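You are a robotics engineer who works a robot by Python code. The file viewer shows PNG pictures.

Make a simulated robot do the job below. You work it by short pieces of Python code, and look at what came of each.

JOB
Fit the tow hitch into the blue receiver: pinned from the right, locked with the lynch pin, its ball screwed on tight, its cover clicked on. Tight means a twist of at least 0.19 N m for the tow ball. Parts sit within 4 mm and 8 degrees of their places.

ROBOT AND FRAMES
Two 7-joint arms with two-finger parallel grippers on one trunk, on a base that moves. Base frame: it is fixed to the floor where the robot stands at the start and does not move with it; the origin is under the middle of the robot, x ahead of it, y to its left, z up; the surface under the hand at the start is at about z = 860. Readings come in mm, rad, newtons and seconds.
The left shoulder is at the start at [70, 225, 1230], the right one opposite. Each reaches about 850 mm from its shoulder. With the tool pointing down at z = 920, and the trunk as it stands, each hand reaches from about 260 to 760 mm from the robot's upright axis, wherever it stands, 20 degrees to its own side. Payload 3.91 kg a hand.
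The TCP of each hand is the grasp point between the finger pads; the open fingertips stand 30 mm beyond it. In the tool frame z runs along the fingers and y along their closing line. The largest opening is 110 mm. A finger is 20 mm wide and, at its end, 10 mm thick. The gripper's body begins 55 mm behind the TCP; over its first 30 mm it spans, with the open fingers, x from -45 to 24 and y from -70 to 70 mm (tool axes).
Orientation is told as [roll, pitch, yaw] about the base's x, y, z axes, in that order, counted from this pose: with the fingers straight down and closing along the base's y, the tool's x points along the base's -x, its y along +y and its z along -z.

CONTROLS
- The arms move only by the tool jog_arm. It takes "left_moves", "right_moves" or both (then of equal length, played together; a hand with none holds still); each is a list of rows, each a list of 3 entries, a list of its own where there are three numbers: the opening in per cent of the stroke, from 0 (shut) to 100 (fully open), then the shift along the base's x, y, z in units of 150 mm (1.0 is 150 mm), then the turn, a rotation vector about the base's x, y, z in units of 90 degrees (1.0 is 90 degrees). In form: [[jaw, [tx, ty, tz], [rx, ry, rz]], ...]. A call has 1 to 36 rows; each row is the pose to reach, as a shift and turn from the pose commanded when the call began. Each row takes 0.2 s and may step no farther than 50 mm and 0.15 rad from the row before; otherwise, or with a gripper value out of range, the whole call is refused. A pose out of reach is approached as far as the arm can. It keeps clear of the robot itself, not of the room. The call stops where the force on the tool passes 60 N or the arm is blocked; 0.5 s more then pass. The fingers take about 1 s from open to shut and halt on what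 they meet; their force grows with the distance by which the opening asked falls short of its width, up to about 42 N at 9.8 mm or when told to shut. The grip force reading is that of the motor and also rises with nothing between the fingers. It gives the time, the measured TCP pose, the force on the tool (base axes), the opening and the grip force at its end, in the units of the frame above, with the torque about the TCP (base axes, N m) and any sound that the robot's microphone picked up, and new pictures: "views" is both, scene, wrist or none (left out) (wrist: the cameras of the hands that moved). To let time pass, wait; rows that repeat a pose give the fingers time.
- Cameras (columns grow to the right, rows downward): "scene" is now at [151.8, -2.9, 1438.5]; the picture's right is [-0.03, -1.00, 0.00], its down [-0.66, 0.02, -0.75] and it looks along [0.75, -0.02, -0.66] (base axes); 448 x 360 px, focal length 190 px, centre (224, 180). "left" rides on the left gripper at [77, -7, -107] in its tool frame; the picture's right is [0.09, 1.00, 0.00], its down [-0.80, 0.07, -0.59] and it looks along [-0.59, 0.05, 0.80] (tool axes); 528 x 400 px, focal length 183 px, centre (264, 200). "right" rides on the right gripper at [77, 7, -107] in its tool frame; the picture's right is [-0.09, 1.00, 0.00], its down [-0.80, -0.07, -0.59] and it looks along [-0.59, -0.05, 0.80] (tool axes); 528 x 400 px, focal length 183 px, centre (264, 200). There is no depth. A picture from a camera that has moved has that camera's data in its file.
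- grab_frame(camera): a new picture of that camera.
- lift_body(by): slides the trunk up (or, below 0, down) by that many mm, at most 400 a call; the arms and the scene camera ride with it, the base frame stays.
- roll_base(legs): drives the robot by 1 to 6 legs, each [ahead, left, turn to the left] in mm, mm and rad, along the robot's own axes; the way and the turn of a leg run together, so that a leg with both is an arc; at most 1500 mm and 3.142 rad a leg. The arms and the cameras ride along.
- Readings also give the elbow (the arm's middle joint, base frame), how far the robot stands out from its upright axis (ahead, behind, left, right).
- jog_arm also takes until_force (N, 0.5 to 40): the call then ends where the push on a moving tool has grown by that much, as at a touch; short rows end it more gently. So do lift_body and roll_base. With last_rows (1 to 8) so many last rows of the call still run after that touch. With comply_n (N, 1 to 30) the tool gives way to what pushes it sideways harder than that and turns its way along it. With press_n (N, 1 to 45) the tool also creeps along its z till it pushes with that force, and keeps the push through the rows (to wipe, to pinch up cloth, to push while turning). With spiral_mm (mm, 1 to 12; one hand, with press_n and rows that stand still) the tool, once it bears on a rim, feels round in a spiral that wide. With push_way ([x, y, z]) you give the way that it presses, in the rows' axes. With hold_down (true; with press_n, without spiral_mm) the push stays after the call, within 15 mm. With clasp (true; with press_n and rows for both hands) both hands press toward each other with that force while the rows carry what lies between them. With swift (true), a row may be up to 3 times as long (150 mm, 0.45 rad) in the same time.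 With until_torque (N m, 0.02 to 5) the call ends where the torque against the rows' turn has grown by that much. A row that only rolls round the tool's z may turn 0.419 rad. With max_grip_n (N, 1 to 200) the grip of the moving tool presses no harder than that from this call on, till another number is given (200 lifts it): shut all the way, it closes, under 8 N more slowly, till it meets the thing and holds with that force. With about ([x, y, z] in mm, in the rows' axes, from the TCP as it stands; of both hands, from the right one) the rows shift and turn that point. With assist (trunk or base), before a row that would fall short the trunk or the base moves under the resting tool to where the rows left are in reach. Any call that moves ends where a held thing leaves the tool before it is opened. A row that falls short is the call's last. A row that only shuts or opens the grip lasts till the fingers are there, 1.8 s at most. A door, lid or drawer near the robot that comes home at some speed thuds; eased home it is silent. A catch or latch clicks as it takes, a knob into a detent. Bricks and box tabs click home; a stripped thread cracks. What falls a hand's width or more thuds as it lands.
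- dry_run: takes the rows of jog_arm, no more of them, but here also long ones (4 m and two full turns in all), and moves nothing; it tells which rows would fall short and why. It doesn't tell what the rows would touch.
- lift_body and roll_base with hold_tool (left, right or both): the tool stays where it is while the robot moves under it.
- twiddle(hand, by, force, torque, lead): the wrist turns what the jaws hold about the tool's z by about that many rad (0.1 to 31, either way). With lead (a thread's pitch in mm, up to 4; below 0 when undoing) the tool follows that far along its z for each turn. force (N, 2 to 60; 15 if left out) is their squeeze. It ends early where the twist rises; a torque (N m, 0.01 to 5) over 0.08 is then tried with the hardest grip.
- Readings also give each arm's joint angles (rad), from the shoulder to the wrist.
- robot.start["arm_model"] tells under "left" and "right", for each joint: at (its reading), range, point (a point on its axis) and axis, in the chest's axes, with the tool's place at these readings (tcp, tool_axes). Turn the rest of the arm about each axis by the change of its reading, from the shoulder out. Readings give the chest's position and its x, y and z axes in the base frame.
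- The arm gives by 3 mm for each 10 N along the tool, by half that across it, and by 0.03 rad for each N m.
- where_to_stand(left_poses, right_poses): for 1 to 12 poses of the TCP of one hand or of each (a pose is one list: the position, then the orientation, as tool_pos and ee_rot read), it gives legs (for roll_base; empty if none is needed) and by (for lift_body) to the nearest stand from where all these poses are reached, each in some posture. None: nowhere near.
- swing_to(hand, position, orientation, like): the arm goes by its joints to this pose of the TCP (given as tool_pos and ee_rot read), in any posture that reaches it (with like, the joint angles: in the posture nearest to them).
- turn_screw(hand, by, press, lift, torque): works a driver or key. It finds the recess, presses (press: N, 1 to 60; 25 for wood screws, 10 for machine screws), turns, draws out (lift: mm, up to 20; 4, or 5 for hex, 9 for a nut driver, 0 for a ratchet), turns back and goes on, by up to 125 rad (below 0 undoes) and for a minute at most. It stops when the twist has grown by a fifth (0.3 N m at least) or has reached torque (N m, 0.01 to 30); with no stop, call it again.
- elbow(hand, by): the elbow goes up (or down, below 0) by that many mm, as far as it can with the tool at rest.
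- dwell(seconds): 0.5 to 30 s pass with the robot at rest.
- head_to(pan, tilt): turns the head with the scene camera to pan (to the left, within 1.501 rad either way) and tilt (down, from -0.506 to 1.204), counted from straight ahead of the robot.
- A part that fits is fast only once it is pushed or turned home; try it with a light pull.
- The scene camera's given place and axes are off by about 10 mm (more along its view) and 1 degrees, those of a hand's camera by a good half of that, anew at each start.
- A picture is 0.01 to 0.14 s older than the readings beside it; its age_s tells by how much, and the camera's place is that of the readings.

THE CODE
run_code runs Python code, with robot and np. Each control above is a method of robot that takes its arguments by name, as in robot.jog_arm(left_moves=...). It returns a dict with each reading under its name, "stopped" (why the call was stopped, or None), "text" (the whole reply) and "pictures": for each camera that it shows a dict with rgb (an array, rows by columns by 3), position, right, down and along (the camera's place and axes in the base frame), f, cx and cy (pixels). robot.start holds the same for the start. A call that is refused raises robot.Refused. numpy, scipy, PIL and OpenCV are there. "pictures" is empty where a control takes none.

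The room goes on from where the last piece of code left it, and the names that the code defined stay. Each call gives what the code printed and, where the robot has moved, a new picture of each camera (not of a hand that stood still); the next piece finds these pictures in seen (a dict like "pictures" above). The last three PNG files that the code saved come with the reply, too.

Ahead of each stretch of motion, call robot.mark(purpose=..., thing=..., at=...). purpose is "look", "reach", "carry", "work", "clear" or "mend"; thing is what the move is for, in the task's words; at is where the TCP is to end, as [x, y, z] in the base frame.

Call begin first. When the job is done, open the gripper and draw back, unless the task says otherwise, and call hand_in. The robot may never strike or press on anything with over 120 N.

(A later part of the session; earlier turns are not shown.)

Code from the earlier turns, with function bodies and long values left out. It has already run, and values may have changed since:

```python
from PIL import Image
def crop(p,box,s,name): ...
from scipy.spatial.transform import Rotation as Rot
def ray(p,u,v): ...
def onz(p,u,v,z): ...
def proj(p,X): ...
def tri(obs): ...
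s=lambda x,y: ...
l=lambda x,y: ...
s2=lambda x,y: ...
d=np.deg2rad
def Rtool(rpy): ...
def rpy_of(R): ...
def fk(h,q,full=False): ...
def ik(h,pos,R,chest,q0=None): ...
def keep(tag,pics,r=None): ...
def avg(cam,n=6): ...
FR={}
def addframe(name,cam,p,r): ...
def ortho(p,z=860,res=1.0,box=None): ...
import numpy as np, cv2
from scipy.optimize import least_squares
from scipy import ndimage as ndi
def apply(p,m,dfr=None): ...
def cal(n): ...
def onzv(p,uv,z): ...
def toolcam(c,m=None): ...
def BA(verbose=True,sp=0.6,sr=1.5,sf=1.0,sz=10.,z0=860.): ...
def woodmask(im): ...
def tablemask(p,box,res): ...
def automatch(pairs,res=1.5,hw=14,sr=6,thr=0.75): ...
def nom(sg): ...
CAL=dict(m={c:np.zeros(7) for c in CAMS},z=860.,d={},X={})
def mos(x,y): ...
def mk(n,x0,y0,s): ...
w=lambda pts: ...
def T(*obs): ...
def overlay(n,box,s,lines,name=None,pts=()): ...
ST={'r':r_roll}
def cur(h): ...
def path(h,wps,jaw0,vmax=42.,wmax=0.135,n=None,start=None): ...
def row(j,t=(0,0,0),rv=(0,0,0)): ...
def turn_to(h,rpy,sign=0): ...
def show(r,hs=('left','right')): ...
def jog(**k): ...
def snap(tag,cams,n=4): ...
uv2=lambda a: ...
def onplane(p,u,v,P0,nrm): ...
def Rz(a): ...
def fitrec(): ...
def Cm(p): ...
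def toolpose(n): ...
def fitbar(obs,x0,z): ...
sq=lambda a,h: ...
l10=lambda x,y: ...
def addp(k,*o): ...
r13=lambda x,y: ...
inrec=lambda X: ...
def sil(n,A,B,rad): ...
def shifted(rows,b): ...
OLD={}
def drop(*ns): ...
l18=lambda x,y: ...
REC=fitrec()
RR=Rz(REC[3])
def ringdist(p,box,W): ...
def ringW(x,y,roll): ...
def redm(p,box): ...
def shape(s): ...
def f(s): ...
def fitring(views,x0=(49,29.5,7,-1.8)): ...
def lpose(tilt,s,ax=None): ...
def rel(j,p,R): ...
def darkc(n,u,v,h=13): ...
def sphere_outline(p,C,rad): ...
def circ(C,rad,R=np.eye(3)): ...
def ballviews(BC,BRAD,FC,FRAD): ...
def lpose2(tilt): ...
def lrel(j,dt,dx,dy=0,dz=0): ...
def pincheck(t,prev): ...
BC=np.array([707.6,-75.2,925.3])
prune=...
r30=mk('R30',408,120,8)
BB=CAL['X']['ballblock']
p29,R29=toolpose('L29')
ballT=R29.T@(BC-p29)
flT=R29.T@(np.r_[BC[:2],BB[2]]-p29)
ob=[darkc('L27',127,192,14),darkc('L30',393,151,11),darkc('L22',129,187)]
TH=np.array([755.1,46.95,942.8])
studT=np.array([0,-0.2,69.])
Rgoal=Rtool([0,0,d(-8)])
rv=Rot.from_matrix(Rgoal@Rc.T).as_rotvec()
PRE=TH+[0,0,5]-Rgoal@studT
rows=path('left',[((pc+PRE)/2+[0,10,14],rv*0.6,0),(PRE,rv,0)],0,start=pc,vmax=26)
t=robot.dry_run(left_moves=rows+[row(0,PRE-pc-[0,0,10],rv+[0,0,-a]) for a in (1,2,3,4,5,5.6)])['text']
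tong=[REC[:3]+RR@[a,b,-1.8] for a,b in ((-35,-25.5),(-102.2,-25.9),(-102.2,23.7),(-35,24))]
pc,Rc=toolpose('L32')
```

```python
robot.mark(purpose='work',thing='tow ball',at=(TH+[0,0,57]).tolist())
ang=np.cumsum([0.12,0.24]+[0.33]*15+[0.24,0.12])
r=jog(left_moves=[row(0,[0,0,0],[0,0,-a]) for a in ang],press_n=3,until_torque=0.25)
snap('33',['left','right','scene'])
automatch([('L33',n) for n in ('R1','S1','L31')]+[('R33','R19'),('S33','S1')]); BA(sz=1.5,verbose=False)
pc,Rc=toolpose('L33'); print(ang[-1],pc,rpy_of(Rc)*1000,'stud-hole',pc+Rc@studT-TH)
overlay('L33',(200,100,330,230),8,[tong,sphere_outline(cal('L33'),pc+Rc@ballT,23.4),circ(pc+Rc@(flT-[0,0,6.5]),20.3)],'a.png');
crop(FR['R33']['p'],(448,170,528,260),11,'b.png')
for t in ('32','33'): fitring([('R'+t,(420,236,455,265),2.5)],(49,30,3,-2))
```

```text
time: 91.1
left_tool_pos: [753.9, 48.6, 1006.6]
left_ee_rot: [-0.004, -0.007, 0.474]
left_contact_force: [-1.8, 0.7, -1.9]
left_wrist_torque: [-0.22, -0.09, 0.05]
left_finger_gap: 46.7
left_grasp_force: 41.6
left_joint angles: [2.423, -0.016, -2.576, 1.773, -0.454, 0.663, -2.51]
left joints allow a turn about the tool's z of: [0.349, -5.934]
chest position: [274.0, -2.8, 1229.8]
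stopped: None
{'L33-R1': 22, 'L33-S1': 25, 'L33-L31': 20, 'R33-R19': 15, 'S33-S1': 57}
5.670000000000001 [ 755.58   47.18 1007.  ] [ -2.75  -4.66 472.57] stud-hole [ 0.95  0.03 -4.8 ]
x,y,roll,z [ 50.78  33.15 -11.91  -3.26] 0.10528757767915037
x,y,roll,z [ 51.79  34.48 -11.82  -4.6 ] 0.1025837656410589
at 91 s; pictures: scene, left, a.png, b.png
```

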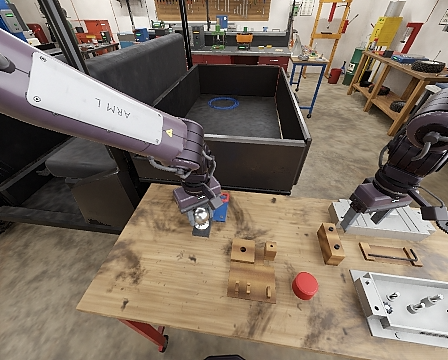

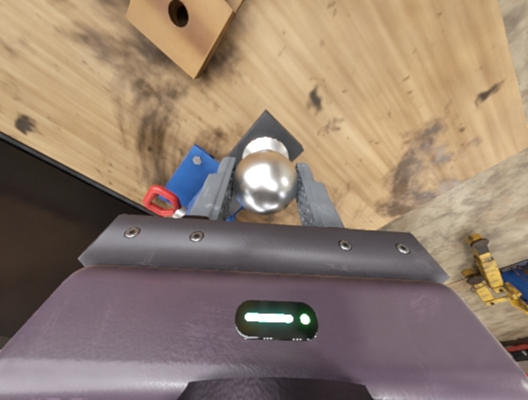

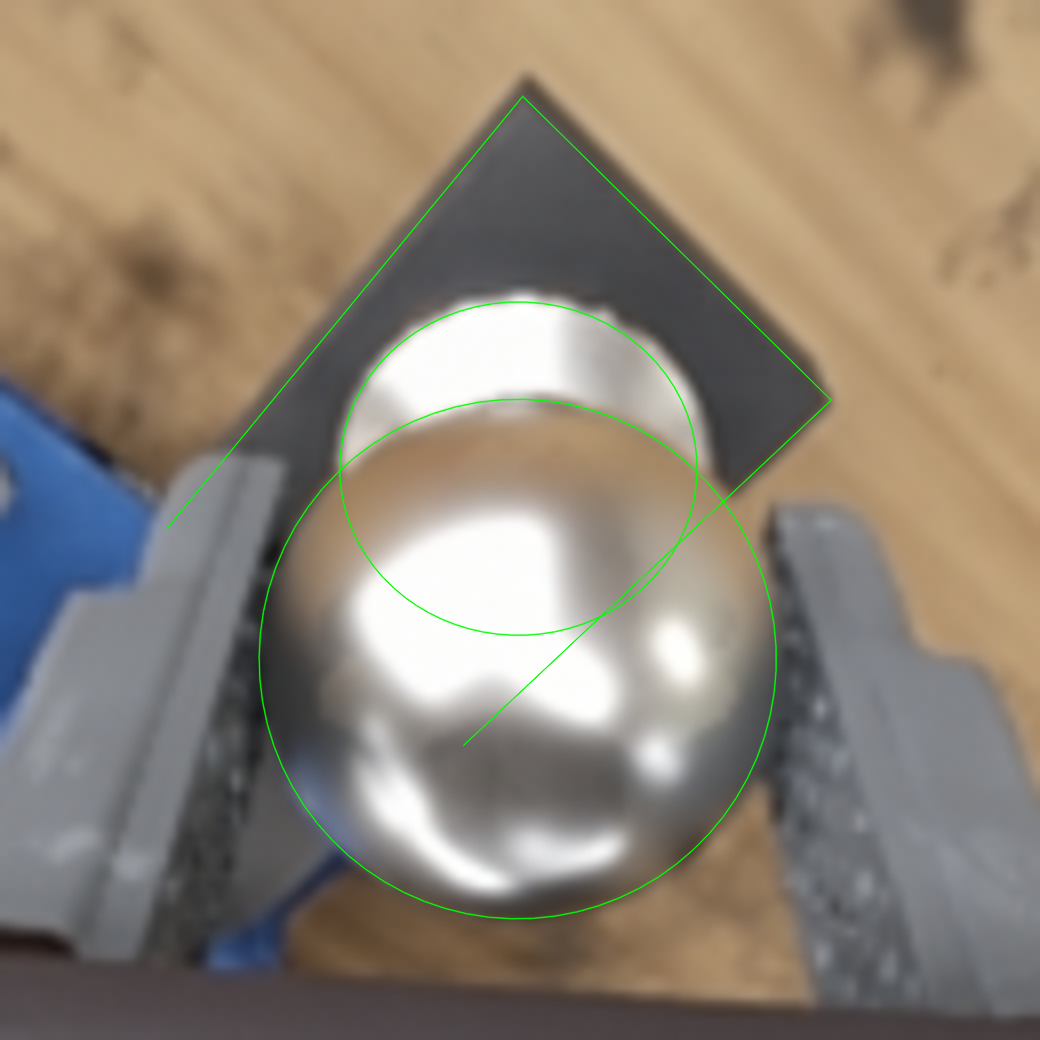

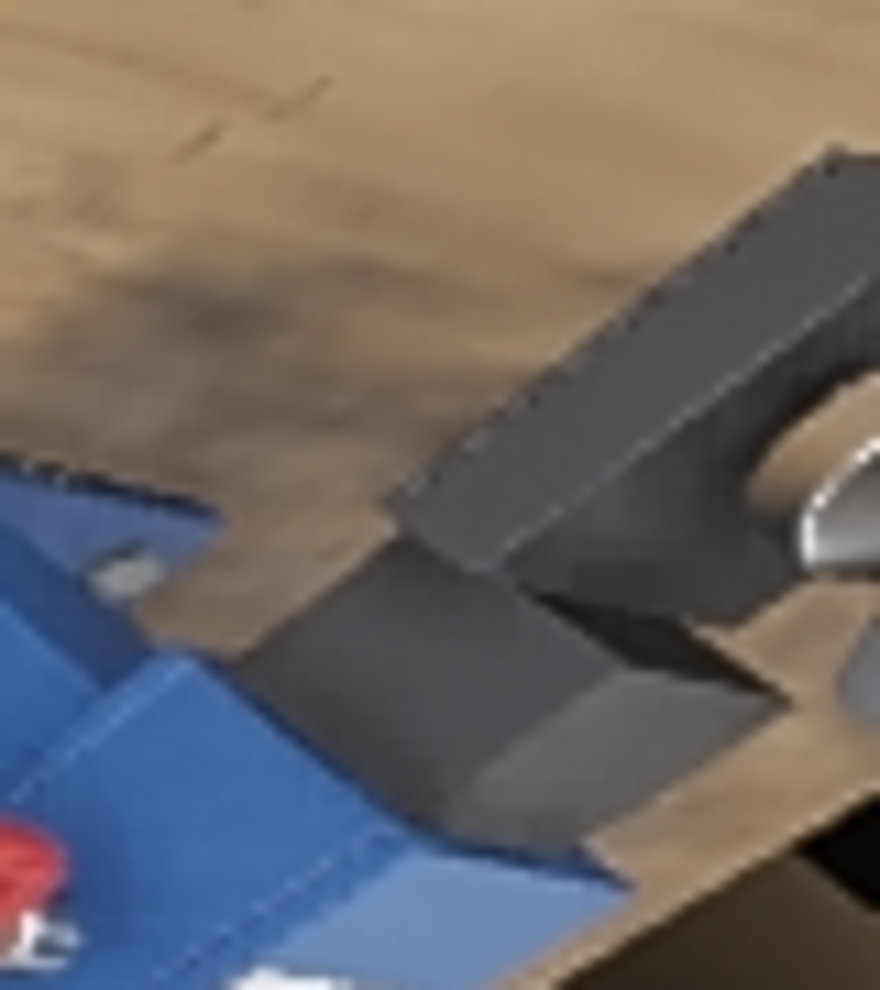

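```python
def cal(n):
    f=FR[n] if n in FR else OLD[n]; return apply(f['p'],CAL['m'][f['cam']],CAL['d'].get(n))
for t in ('27','30','32','33'): print(t,end=' ');fitring([('R'+t,(420,236,455,265),2.5),('S'+t,(216,188,233,206),4)][:1 if t in('32','33') else 2],(49,30,3,-2))
ims=[(FR.get(n) or OLD[n])['p']['rgb'][228:278,415:465] for n in ('R27','R30','R32','R33')]
Image.fromarray(np.hstack(ims)).resize((1800,450),Image.BICUBIC).save('a.png')
Image.fromarray(np.hstack([overlay(n,(488,185,528,235),20,[circ(TH+[0,0.5,z],20.5) for z in (0,)]+[circ(TH+[0,0.5,z+7],20.5) for z in (g,)]) for n,g in (('R32',7),('R33',5))])).save('b.png')
```

```text
27 x,y,roll,z [48.1  30.48 -2.74 -2.55] 0.13445776294539935
30 x,y,roll,z [48.83 31.94 -2.35 -3.48] 0.1913426010617108
32 x,y,roll,z [ 50.78  33.15 -11.91  -3.26] 0.10528757767915037
33 x,y,roll,z [ 51.79  34.48 -11.82  -4.6 ] 0.1025837656410589
at 91 s; pictures: a.png, b.png
```

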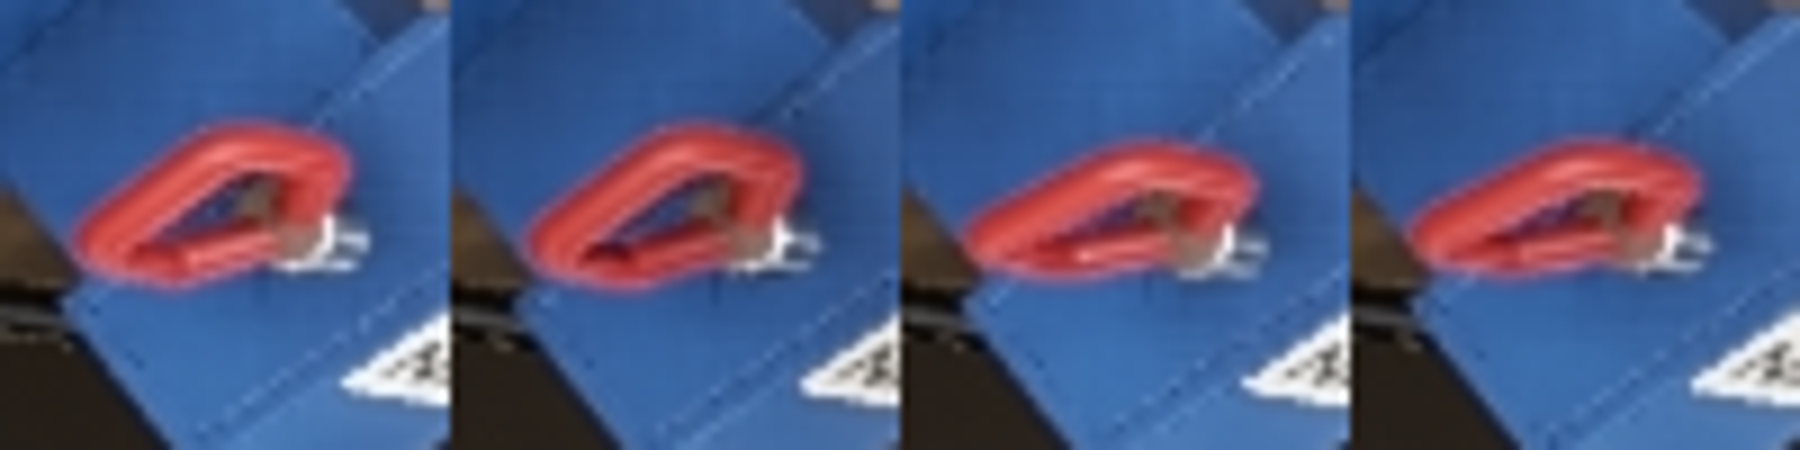

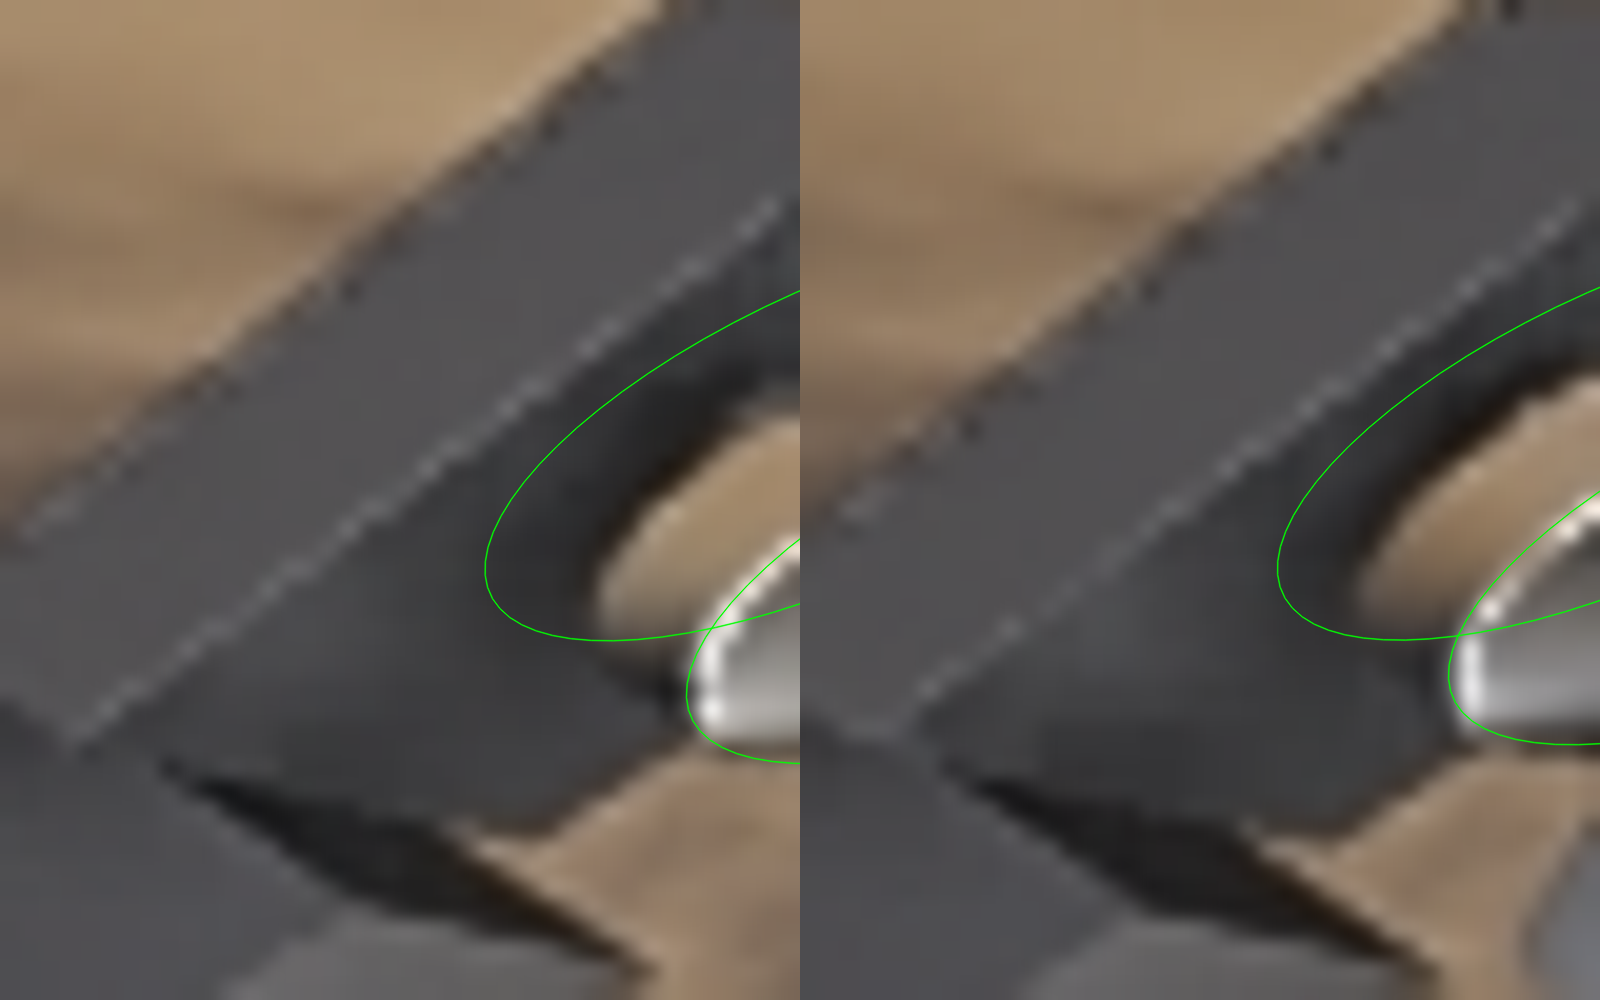

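```python
robot.mark(purpose='work',thing='tow ball',at=(TH+[0,0,58]).tolist())
r=robot.twiddle(hand='left',by=24,force=25,torque=0.28,lead=2); ST['r']=r; show(r,['left'])
snap('34',['left','right','scene'])
drop('R32','S32','L32','S33');prune()
automatch([('L34',n) for n in ('R1','S1','L31','L1')]+[('R34','R19'),('R34','R1'),('S34','S1')]); BA(sz=1.5,verbose=False)
pc,Rc=toolpose('L34'); print(pc,rpy_of(Rc)*1000)
overlay('R34',(478,180,528,240),16,[circ(TH+[0,0.5,z],20.5) for z in (0,7)],'b.png')
crop(FR['L34']['p'],(180,90,350,240),6,'a.png')
fitring([('R34',(420,236,455,265),2.5)],(49,30,3,-2))
```

```text
time: 148.5
left_tool_pos: [755.3, 49.3, 1000.9]
left_ee_rot: [-0.003, 0.001, -3.051]
left_contact_force: [-0.4, 0.0, -0.6]
left_mean force: [-0.39, -0.46, -0.41]
left_wrist_torque: [0.01, -0.01, 0.02]
left_finger_gap: 70.6
left_grasp_force: 0.0
left_joint angles: [1.848, 0.335, -1.812, 1.62, -1.412, 0.25, -0.206]
chest position: [274.6, -2.6, 1229.8]
fingers rolled: 19.129
strokes: 9
stopped: the twist at the wrist rose to the torque asked for
stopped: the twist at the wrist rose to the torque asked for
{'L34-R1': 14, 'L34-S1': 20, 'L34-L31': 18, 'L34-L1': 17, 'R34-R19': 14, 'R34-R1': 14, 'S34-S1': 57}
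[ 755.09   48.42 1001.82] [   -4.01     1.3  -3053.01]
x,y,roll,z [ 50.85  34.01 -11.29  -3.21] 0.0972507089391171
at 149 s; pictures: scene, left, b.png, a.png
```

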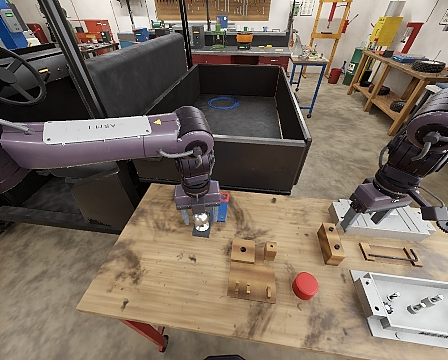

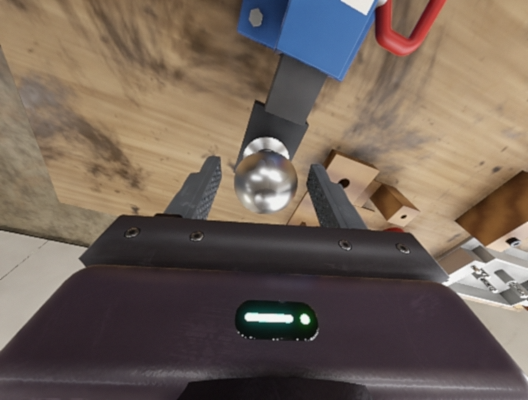

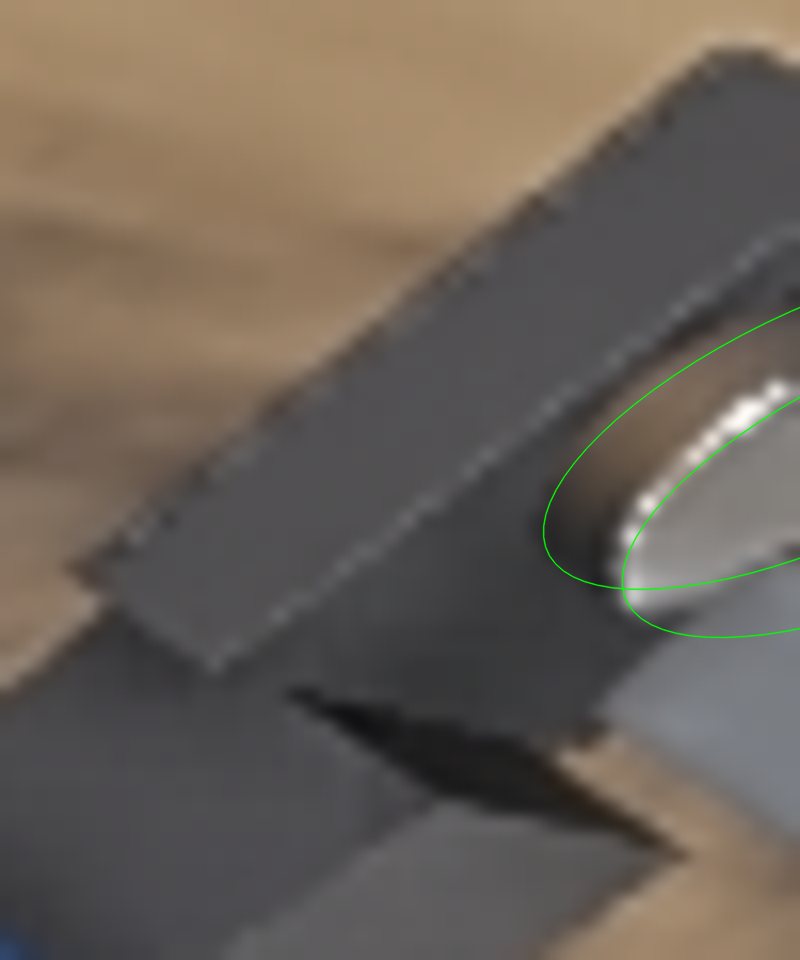

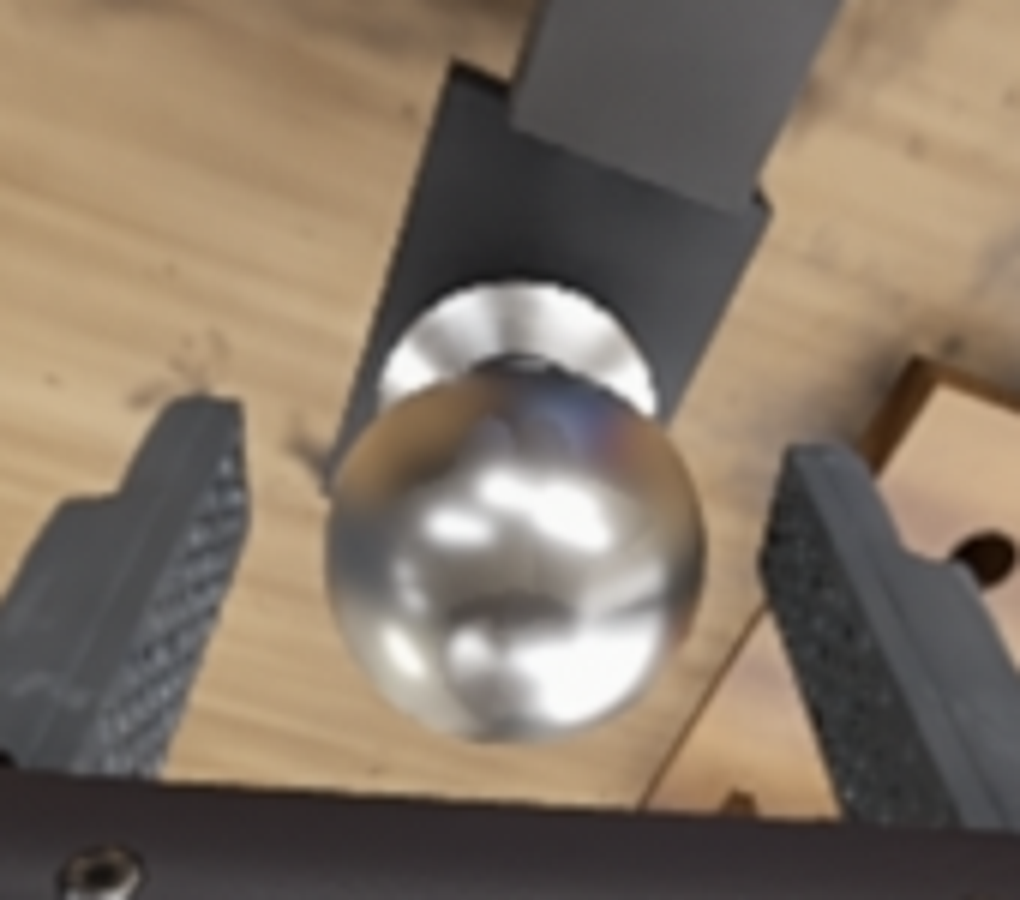

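```python
def redcontour(n,c):
    p=cal(n); f=cv2.resize(p['rgb'],None,fx=4,fy=4,interpolation=cv2.INTER_CUBIC).astype(float)
    m=((f[...,0]-2*f[...,1]+f[...,2])/(f.sum(2)+20)>0.14).astype(np.uint8)
    lab,_=ndi.label(m); uv=(proj(p,c)[0]*4).astype(int); m=ndi.binary_fill_holes(lab==lab[uv[1],uv[0]]).astype(np.uint8)
    C=(max(cv2.findContours(m,cv2.RETR_EXTERNAL,cv2.CHAIN_APPROX_NONE)[0],key=len)[::8,0]+.5)/4
    return C[(C>1).all(1)]
views={n:redcontour(n,[592,-226,885]) for n in ('R0','L0','S1','R16','R11','R13','L18','L30')}
def f(x):
    out=[]
    for n,C in views.items():
        Hh=cv2.convexHull((proj(cal(n),np.r_[circ([x[0],x[1],CAL['z']],x[2]),circ([x[0],x[1],x[3]-2.5],x[2]),circ([x[0],x[1],x[3]],x[2]-2.5)])).astype(np.float32))
        out+=[cv2.pointPolygonTest(Hh,(float(a),float(b)),True) for a,b in C]
    return np.array(out)
o=least_squares(lambda y:f(y-100+[592,-226,28,906]),[100.]*4,diff_step=1e-3,loss='soft_l1'); CV=o.x-100+[592,-226,28,906]; print(CV,np.sqrt(np.mean(o.fun**2)),CAL['z'])
BM=onz(cal('L34'),180+515/6,90+553/6,TH[2]-1+46.7); print(BM)
overlay('L34',(180,90,350,240),6,[sphere_outline(cal('L34'),BM,23.4)],'a.png')
overlay('R34',(335,20,430,105),10,[circ([CV[0],CV[1],CAL['z']],CV[2]),circ([CV[0],CV[1],CV[3]],CV[2]-2.5)],'b.png')
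p0=cur('right')[0];pl=cur('left')[0]
GC=np.array([CV[0],CV[1],CV[3]-2]); LP=np.array([770,235,1055.])
rm=[row(75,GC+[0,0,55]-p0,turn_to('right',[0,0,d(45)])),row(75,GC-p0,turn_to('right',[0,0,d(45)]))]+[row(75,np.array(q)-p0,turn_to('right',[0,0,d(80)])) for q in ([650,-120,1040],[755,48,1075],[755,48,1010])]
lm=[row(60,[0,0,50])]+[row(60,LP-pl)]*4
print(robot.dry_run(left_moves=lm,right_moves=rm)['text'])
```

```text
[ 596.97 -227.12   27.91  902.32] 0.36313571248117243 859.3420452735544
[754.83  47.92 988.5 ]
every row is in reach
at 149 s; pictures: scene, a.png, b.png
```

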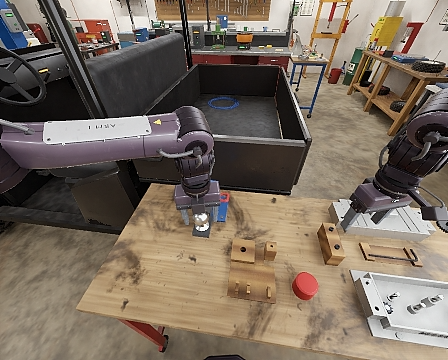

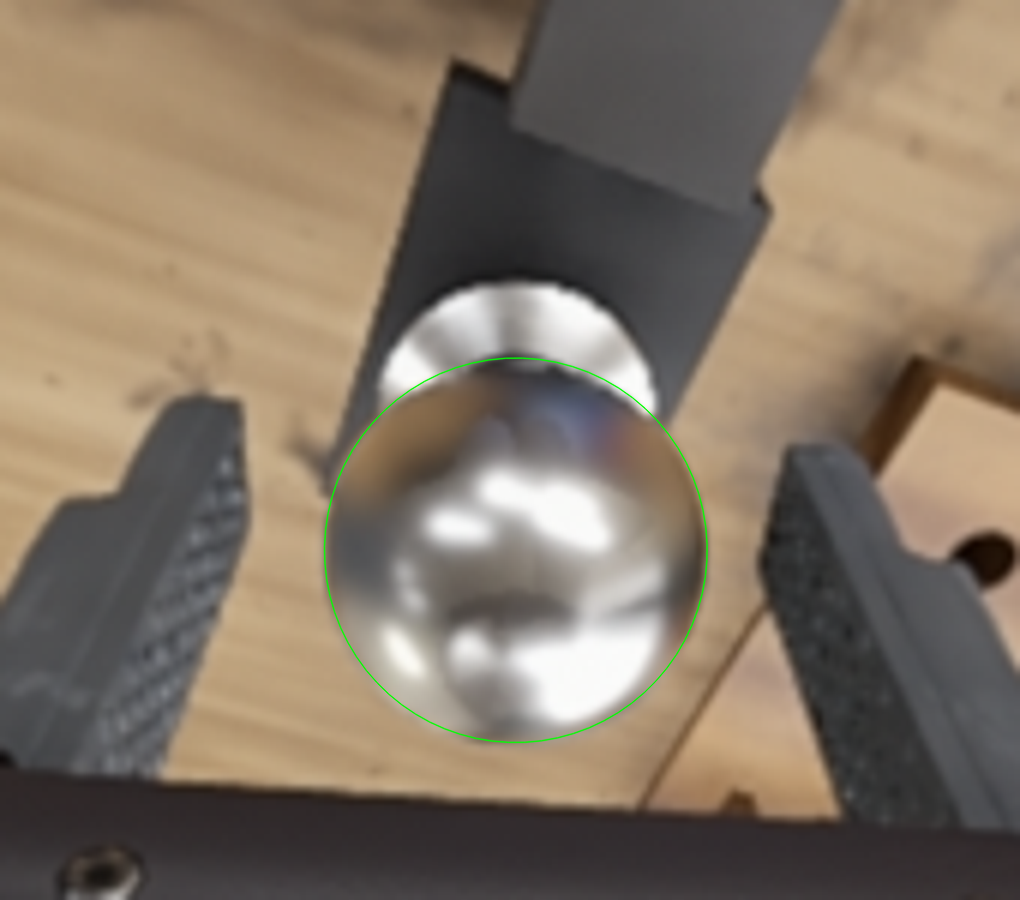

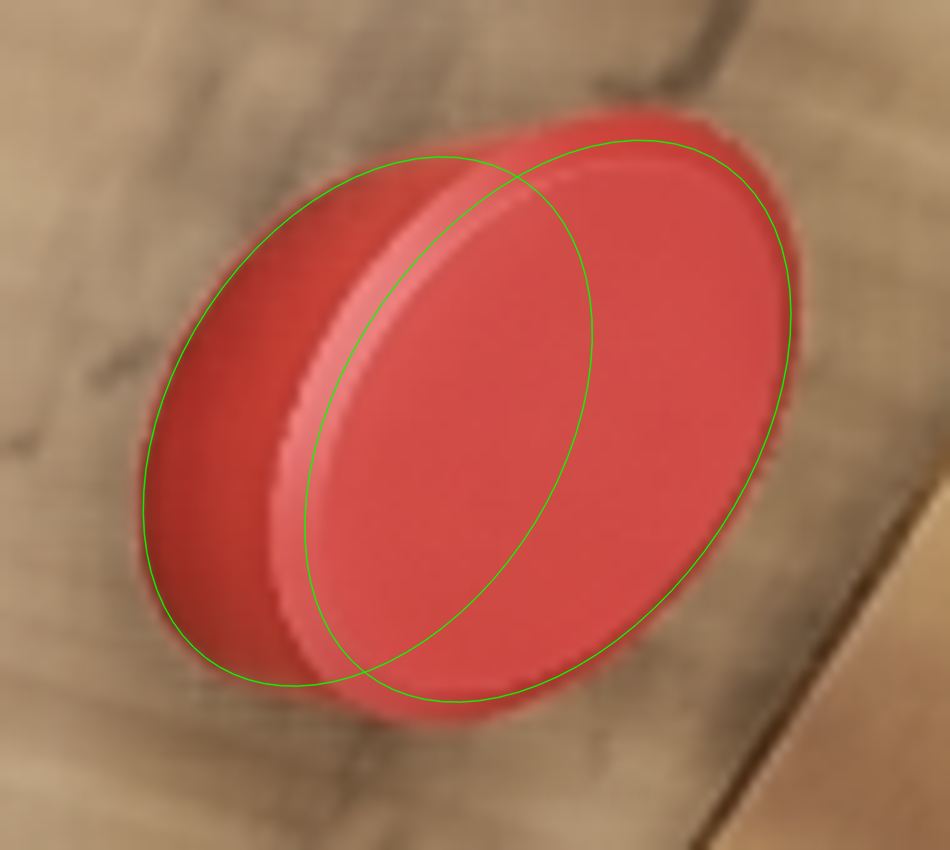

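```python
GC=np.array([CV[0],CV[1],898.]); pcr,Rcr=toolpose('R34')
Rgoal=Rtool([0,0,d(45)]); rv=Rot.from_matrix(Rgoal@Rcr.T).as_rotvec()
rr=path('right',[(GC+[4,-6,62],rv*0.97,76),(GC,rv,72)],72,start=pcr,vmax=36,n=11)
ll=path('left',[(pl+[0,3,52],np.zeros(3),64),(LP,np.zeros(3),30)],64,n=11)
print(np.array([np.r_[pcr+150*np.array(q[1]),q[0],pl+150*np.array(a[1]),a[0]] for q,a in zip(rr,ll)]))
robot.mark(purpose='reach',thing='cover',at=GC.tolist())
r=jog(left_moves=ll,right_moves=rr); snap('35',['left','right','scene'])
drop('R33','L33','S34');prune()
automatch([('L35',n) for n in ('R1','S1','L11','L1')]+[('R35',n) for n in ('R1','R0','S1','R16')]+[('S35','S1')]); BA(sz=1.5,verbose=False)
pc,Rc=toolpose('R35'); print(pc,rpy_of(Rc)*1000,GC-pc)
overlay('R35',(180,110,350,250),6,[circ([CV[0],CV[1],CAL['z']],CV[2]),circ([CV[0],CV[1],CV[3]-2.5],CV[2])],'a.png')
crop(FR['L35']['p'],(330,0,528,240),5,'b.png')
```

```text
[[ 685.4  -355.85 1047.84   72.4   755.3    49.37 1009.63   64.  ]
 [ 675.25 -341.13 1045.37   73.15  755.3    49.84 1027.07   64.  ]
 [ 660.02 -319.03 1039.5    74.12  755.3    52.41 1052.93   64.  ]
 [ 644.81 -296.97 1030.56   74.91  757.15   78.47 1054.19   59.71]
 [ 630.27 -275.86 1018.17   75.48  759.25  104.56 1054.57   54.87]
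 [ 617.08 -256.68 1001.82   75.83  761.38  130.65 1054.77   49.93]
 [ 606.33 -241.01  980.72   75.98  763.53  156.74 1054.89   44.96]
 [ 600.25 -232.04  954.57   75.91  765.69  182.82 1054.96   39.97]
 [ 597.81 -228.38  926.44   74.23  767.84  208.91 1054.99   34.98]
 [ 597.07 -227.27  907.49   72.74  769.28  226.3  1055.     31.66]
 [ 596.97 -227.12  898.     72.    770.    235.   1055.     30.  ]]
time: 151.8
left_tool_pos: [767.7, 235.0, 1053.5]
left_ee_rot: [0.0, -0.002, -3.05]
left_contact_force: [-0.2, 0.0, 0.3]
left_wrist_torque: [0.01, -0.03, 0.01]
left_finger_gap: 34.3
left_grasp_force: 0.2
left_joint angles: [2.262, 0.702, -2.239, 1.749, -1.297, 0.468, -0.539]
right_tool_pos: [593.8, -226.9, 899.0]
right_ee_rot: [-0.001, 0.004, 0.787]
right_contact_force: [0.1, 0.1, -0.8]
right_wrist_torque: [0.03, 0.02, -0.01]
right_finger_gap: 80.1
right_grasp_force: 0.1
right_joint angles: [1.916, 1.025, -2.238, 2.328, -1.182, -0.119, 2.005]
left joints allow a turn about the tool's z of: [2.443, -3.491]
right joints allow a turn about the tool's z of: [1.047, -5.061]
chest position: [273.7, -0.7, 1228.2]
stopped: None
{'L35-R1': 17, 'L35-S1': 25, 'L35-L11': 18, 'L35-L1': 25, 'R35-R1': 3, 'R35-R0': 8, 'R35-S1': 5, 'R35-R16': 3, 'S35-S1': 57}
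[ 595.26 -226.59  898.71] [ -2.27   3.84 785.98] [ 1.71 -0.53 -0.71]
at 152 s; pictures: scene, right, left, a.png, b.png
```

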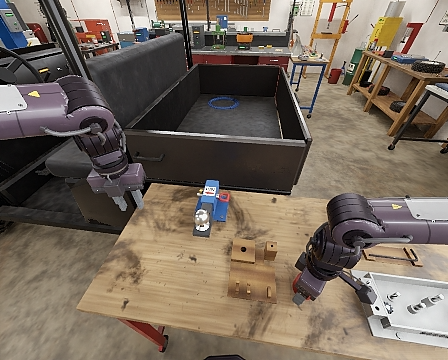

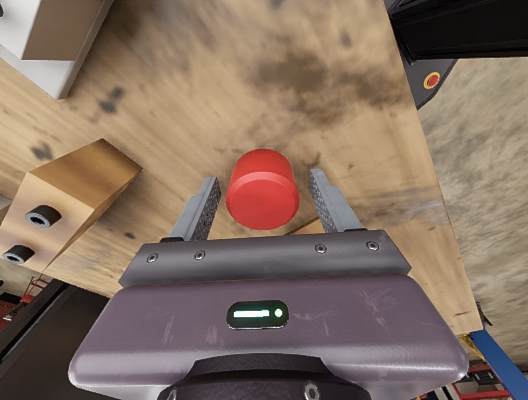

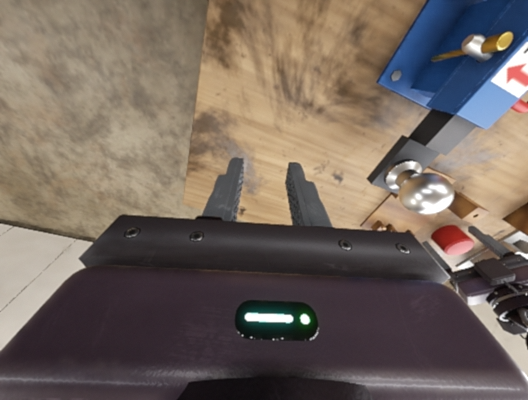

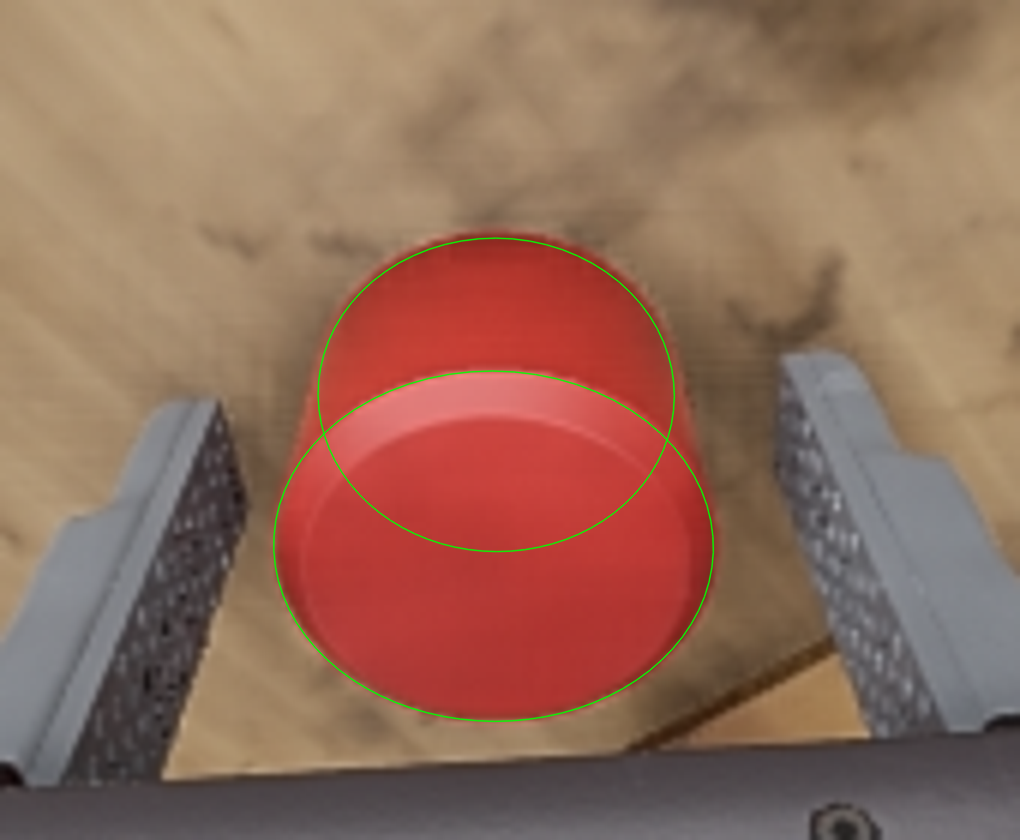

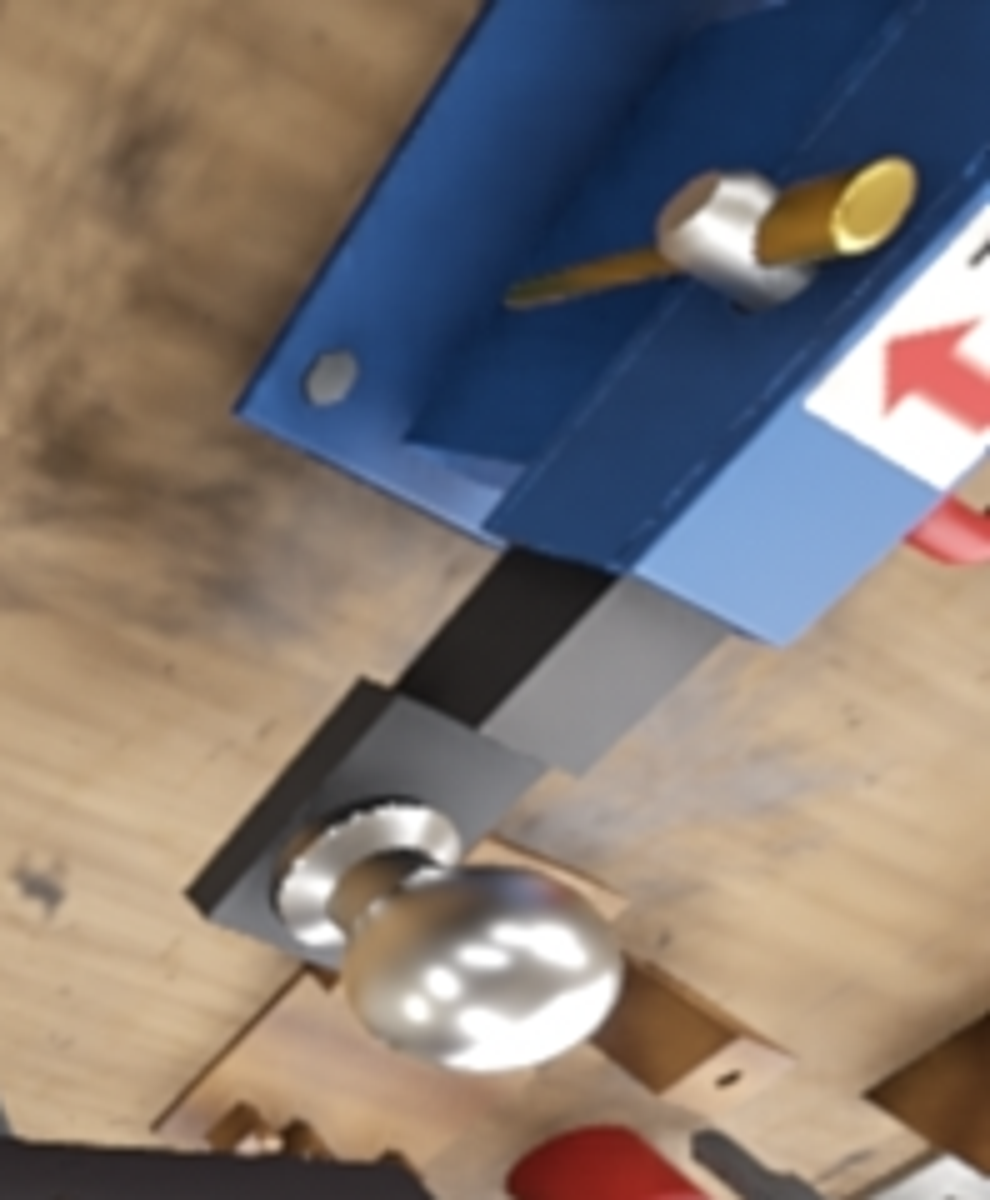

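```python
l35=mk('L35',330,0,5)
addp('boltNL',l35(331,378));addp('top_nl',l35(634,572));addp('top_nr',l35(781,647));addp('lab_nl',l35(803,403))
rv=Rot.from_matrix(Rgoal@Rc.T).as_rotvec(); D=(GC-pc)*[0.8,0.8,0]
r=jog(right_moves=[row(62,D,rv),row(0,D,rv),row(0,D,rv),row(0,D,rv)]); snap('36',['right'])
automatch([('R36',n) for n in ('R35','R0','S1')]); BA(sz=1.5,verbose=False)
pc,Rc=toolpose('R36'); hC=pc[2]-CAL['z']; print(pc,rpy_of(Rc)*1000,hC)
def fitcover(n,x0):
    C=redcontour(n,toolpose(n)[0]+[0,0,-5]); tc=toolcam('right')
    def f(y):
        x=y-100; Hh=cv2.convexHull(proj(tc,np.r_[circ([x[0],x[1],x[2]],28.1),circ([x[0],x[1],x[2]-40.5],28.1),circ([x[0],x[1],x[2]-44],24.3)]).astype(np.float32))
        return [cv2.pointPolygonTest(Hh,(float(a),float(b)),True) for a,b in C]
    o=least_squares(f,np.array(x0)+100.,diff_step=1e-3,loss='soft_l1'); print('cover mouth in tool',o.x-100,np.sqrt(np.mean(np.square(o.fun)))); return o.x-100
covT=fitcover('R36',[0,0,hC])
if r['stopped'] is None and 51<r['right_finger_gap']<59:
    Rgoal=Rtool([0,0,d(80)]); rv=Rot.from_matrix(Rgoal@Rc.T).as_rotvec()
    PRE=BM+[0,0,23.4+2]-Rgoal@np.r_[covT[:2],hC]
    robot.mark(purpose='carry',thing='cover',at=(BM+[0,0,22]).tolist())
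    rows=path('right',[(pc+[5,6,50],rv*0.05,0),([670,-100,1040],rv*0.55,0),(PRE+[-14,-24,20],rv*0.97,0),(PRE,rv,0)],0,start=pc,vmax=36)
    print(np.array([pc+150*np.array(q[1]) for q in rows])[-6:])
    r=jog(right_moves=rows); snap('37',['left','right','scene'])
    drop('R35','S35');prune()
    automatch([('R37',n) for n in ('R1','L1','S1','L31')]+[('L37','L35'),('S37','S1')]); BA(sz=1.5,verbose=False)
    pc,Rc=toolpose('R37'); print(pc,rpy_of(Rc)*1000,'mouth-ball',pc+Rc@np.r_[covT[:2],hC]-BM); fitcover('R37',covT)
    ln=lambda n:[sphere_outline(cal(n),BM,23.4),circ(pc+Rc@np.r_[covT[:2],hC],28)]
    overlay('R37',(180,100,350,250),6,ln('R37'),'a.png');overlay('L37',(360,130,528,280),6,ln('L37'),'b.png')
```

```text
time: 153.4
right_tool_pos: [597.5, -227.1, 898.2]
right_ee_rot: [-0.002, -0.007, 0.783]
right_contact_force: [0.2, -0.1, 1.6]
right_mean force: [0.04, 0.17, 0.53]
right_wrist_torque: [-0.03, 0.0, -0.02]
right_finger_gap: 54.9
right_grasp_force: 42.0
right_joint angles: [1.916, 1.04, -2.236, 2.327, -1.178, -0.124, 1.99]
right joints allow a turn about the tool's z of: [1.047, -5.061]
chest position: [273.5, -0.7, 1228.2]
stopped: None
{'R36-R35': 9, 'R36-R0': 7, 'R36-S1': 6}
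[ 597.41 -228.24  899.45] [ -0.67  -7.91 785.25] 39.94330645552134
cover mouth in tool [ 0.9  -0.26 38.85] 0.4008378706046525
[[ 692.35  -60.18 1055.23]
 [ 708.33  -31.88 1064.29]
 [ 724.66   -3.16 1071.07]
 [ 741.37   25.97 1073.78]
 [ 750.7    41.98 1061.78]
 [ 754.73   48.85 1053.84]]
time: 157.3
right_tool_pos: [754.4, 47.6, 1052.9]
right_ee_rot: [0.001, 0.001, 1.391]
right_contact_force: [-1.8, -0.5, 0.2]
right_wrist_torque: [-0.02, -0.06, 0.0]
right_finger_gap: 54.9
right_grasp_force: 41.4
right_joint angles: [2.142, -0.026, -2.032, 1.442, -1.171, 0.623, 1.639]
right joints allow a turn about the tool's z of: [1.396, -2.793]
chest position: [274.3, 2.9, 1228.6]
stopped: None
{'R37-R1': 9, 'R37-L1': 6, 'R37-S1': 11, 'L37-L35': 28, 'S37-S1': 59}
[ 754.86   49.02 1051.93] [   1.41    1.07 1392.71] mouth-ball [ 0.07  0.13 23.49]
cover mouth in tool [ 1.5  -0.27 38.76] 0.5439253838692164
at 157 s; pictures: scene, right, a.png, b.png
```

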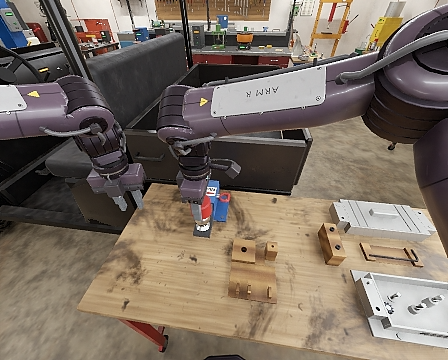

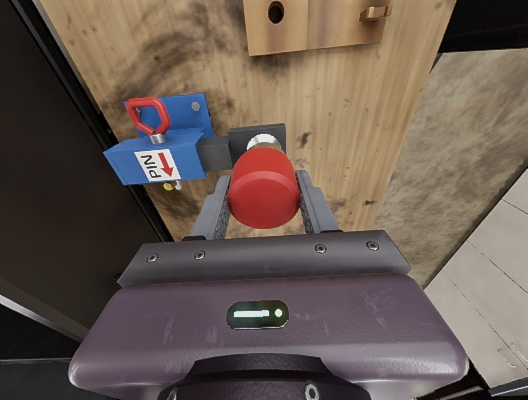

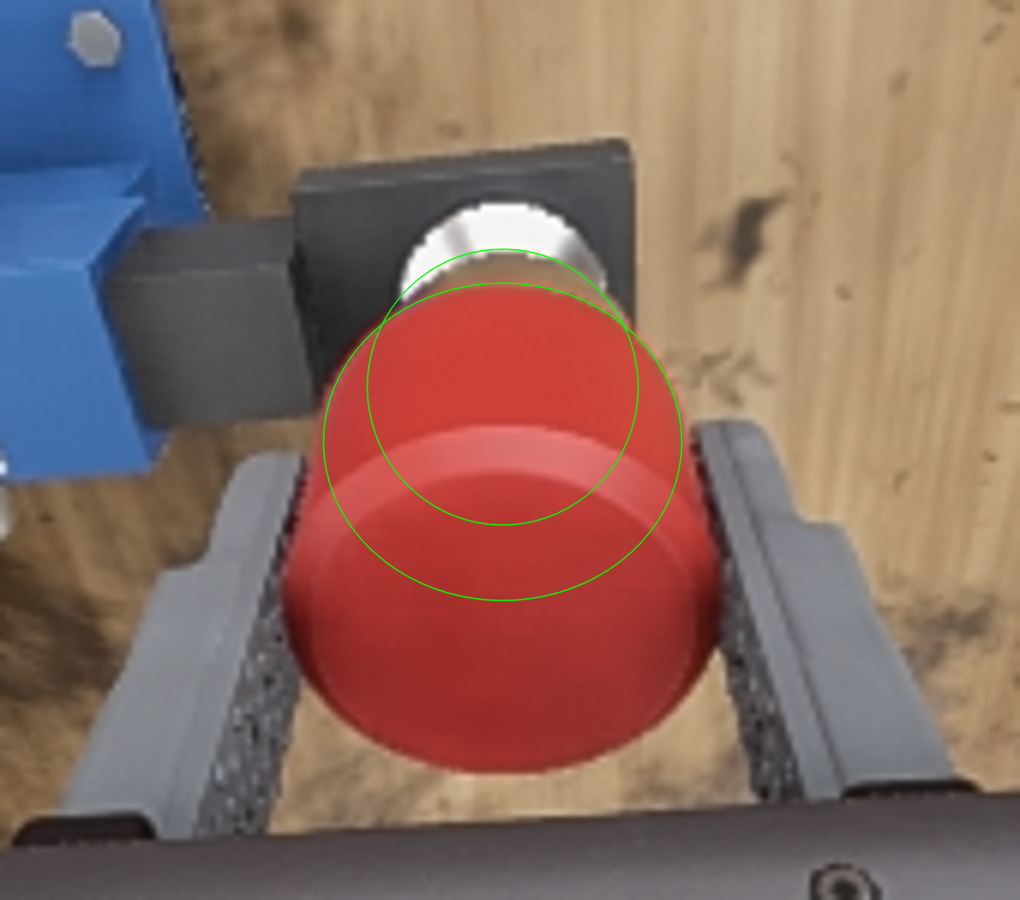

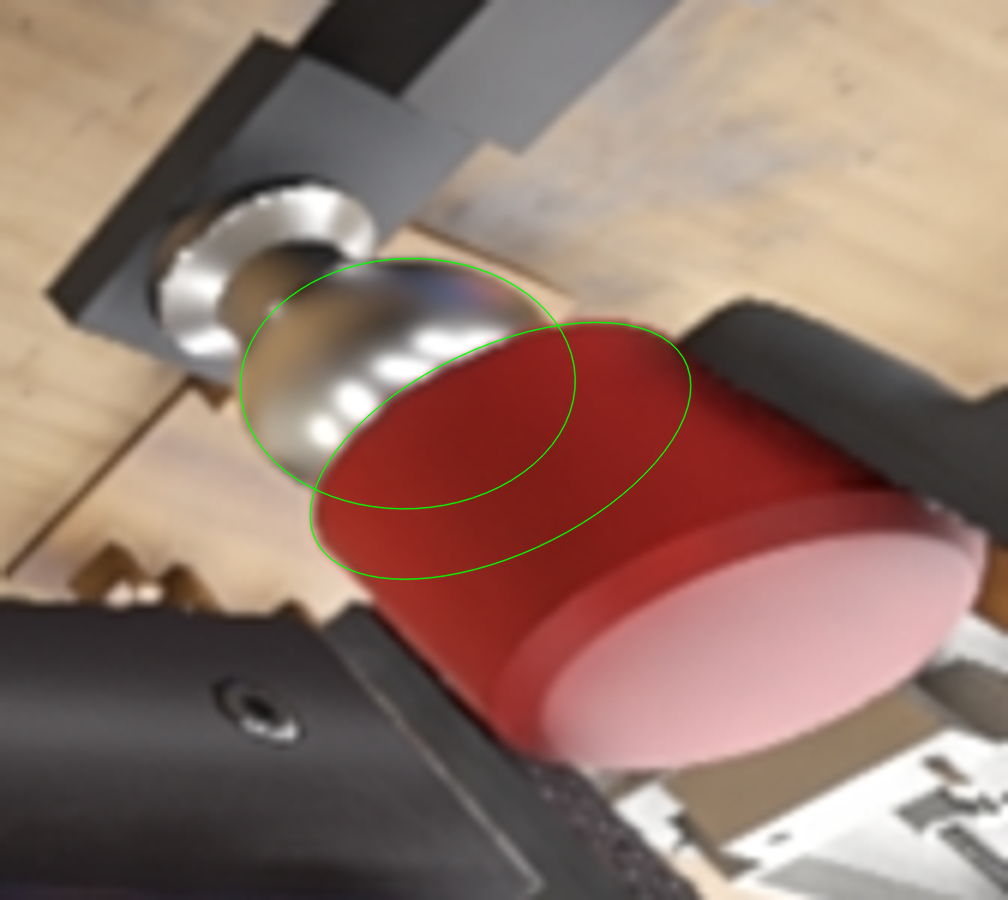

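```python
robot.mark(purpose='work',thing='cover',at=(pc-[0,0,41]).tolist())
r=jog(right_moves=[row(0,[0,0,-z]) for z in (3,8,13,18,23,28,32,35.5,38.5,41,43,45,46.5,47.5,47.5,47.5)],until_force=28)
snap('38',['left','right','scene'])
drop('R36','S37','L37');prune()
automatch([('R38',n) for n in ('R1','L1','S1','R37')]+[('L38','L35'),('S38','S1')]); BA(sz=1.5,verbose=False)
pc,Rc=toolpose('R38'); print(pc,rpy_of(Rc)*1000,'mouth-ball',pc+Rc@np.r_[covT[:2],hC]-BM); fitcover('R38',covT)
overlay('R38',(180,100,350,250),6,ln('R38'),'a.png');overlay('L38',(360,130,528,280),6,ln('L38'),'b.png');
```

```text
time: 160.7
right_tool_pos: [754.0, 48.3, 1013.2]
right_ee_rot: [-0.003, -0.004, 1.389]
right_contact_force: [-6.3, -2.6, 17.7]
right_mean force: [-5.29, -3.11, 17.68]
right_wrist_torque: [-0.04, -0.03, -0.03]
right_finger_gap: 54.9
right_grasp_force: 41.7
right_joint angles: [2.072, -0.042, -2.077, 1.443, -1.105, 0.557, 1.67]
right joints allow a turn about the tool's z of: [1.396, -2.443]
chest position: [270.6, 1.1, 1229.4]
heard: snap
stopped: None
{'R38-R1': 7, 'R38-S1': 8, 'R38-R37': 14, 'L38-L35': 32, 'S38-S1': 57}
[ 754.54   49.18 1012.42] [  -1.92   -1.83 1390.31] mouth-ball [ -0.11   0.39 -16.03]
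cover mouth in tool [ 1.86 -0.14 38.29] 0.7223274260860384
at 161 s; pictures: scene, right, a.png, b.png
```

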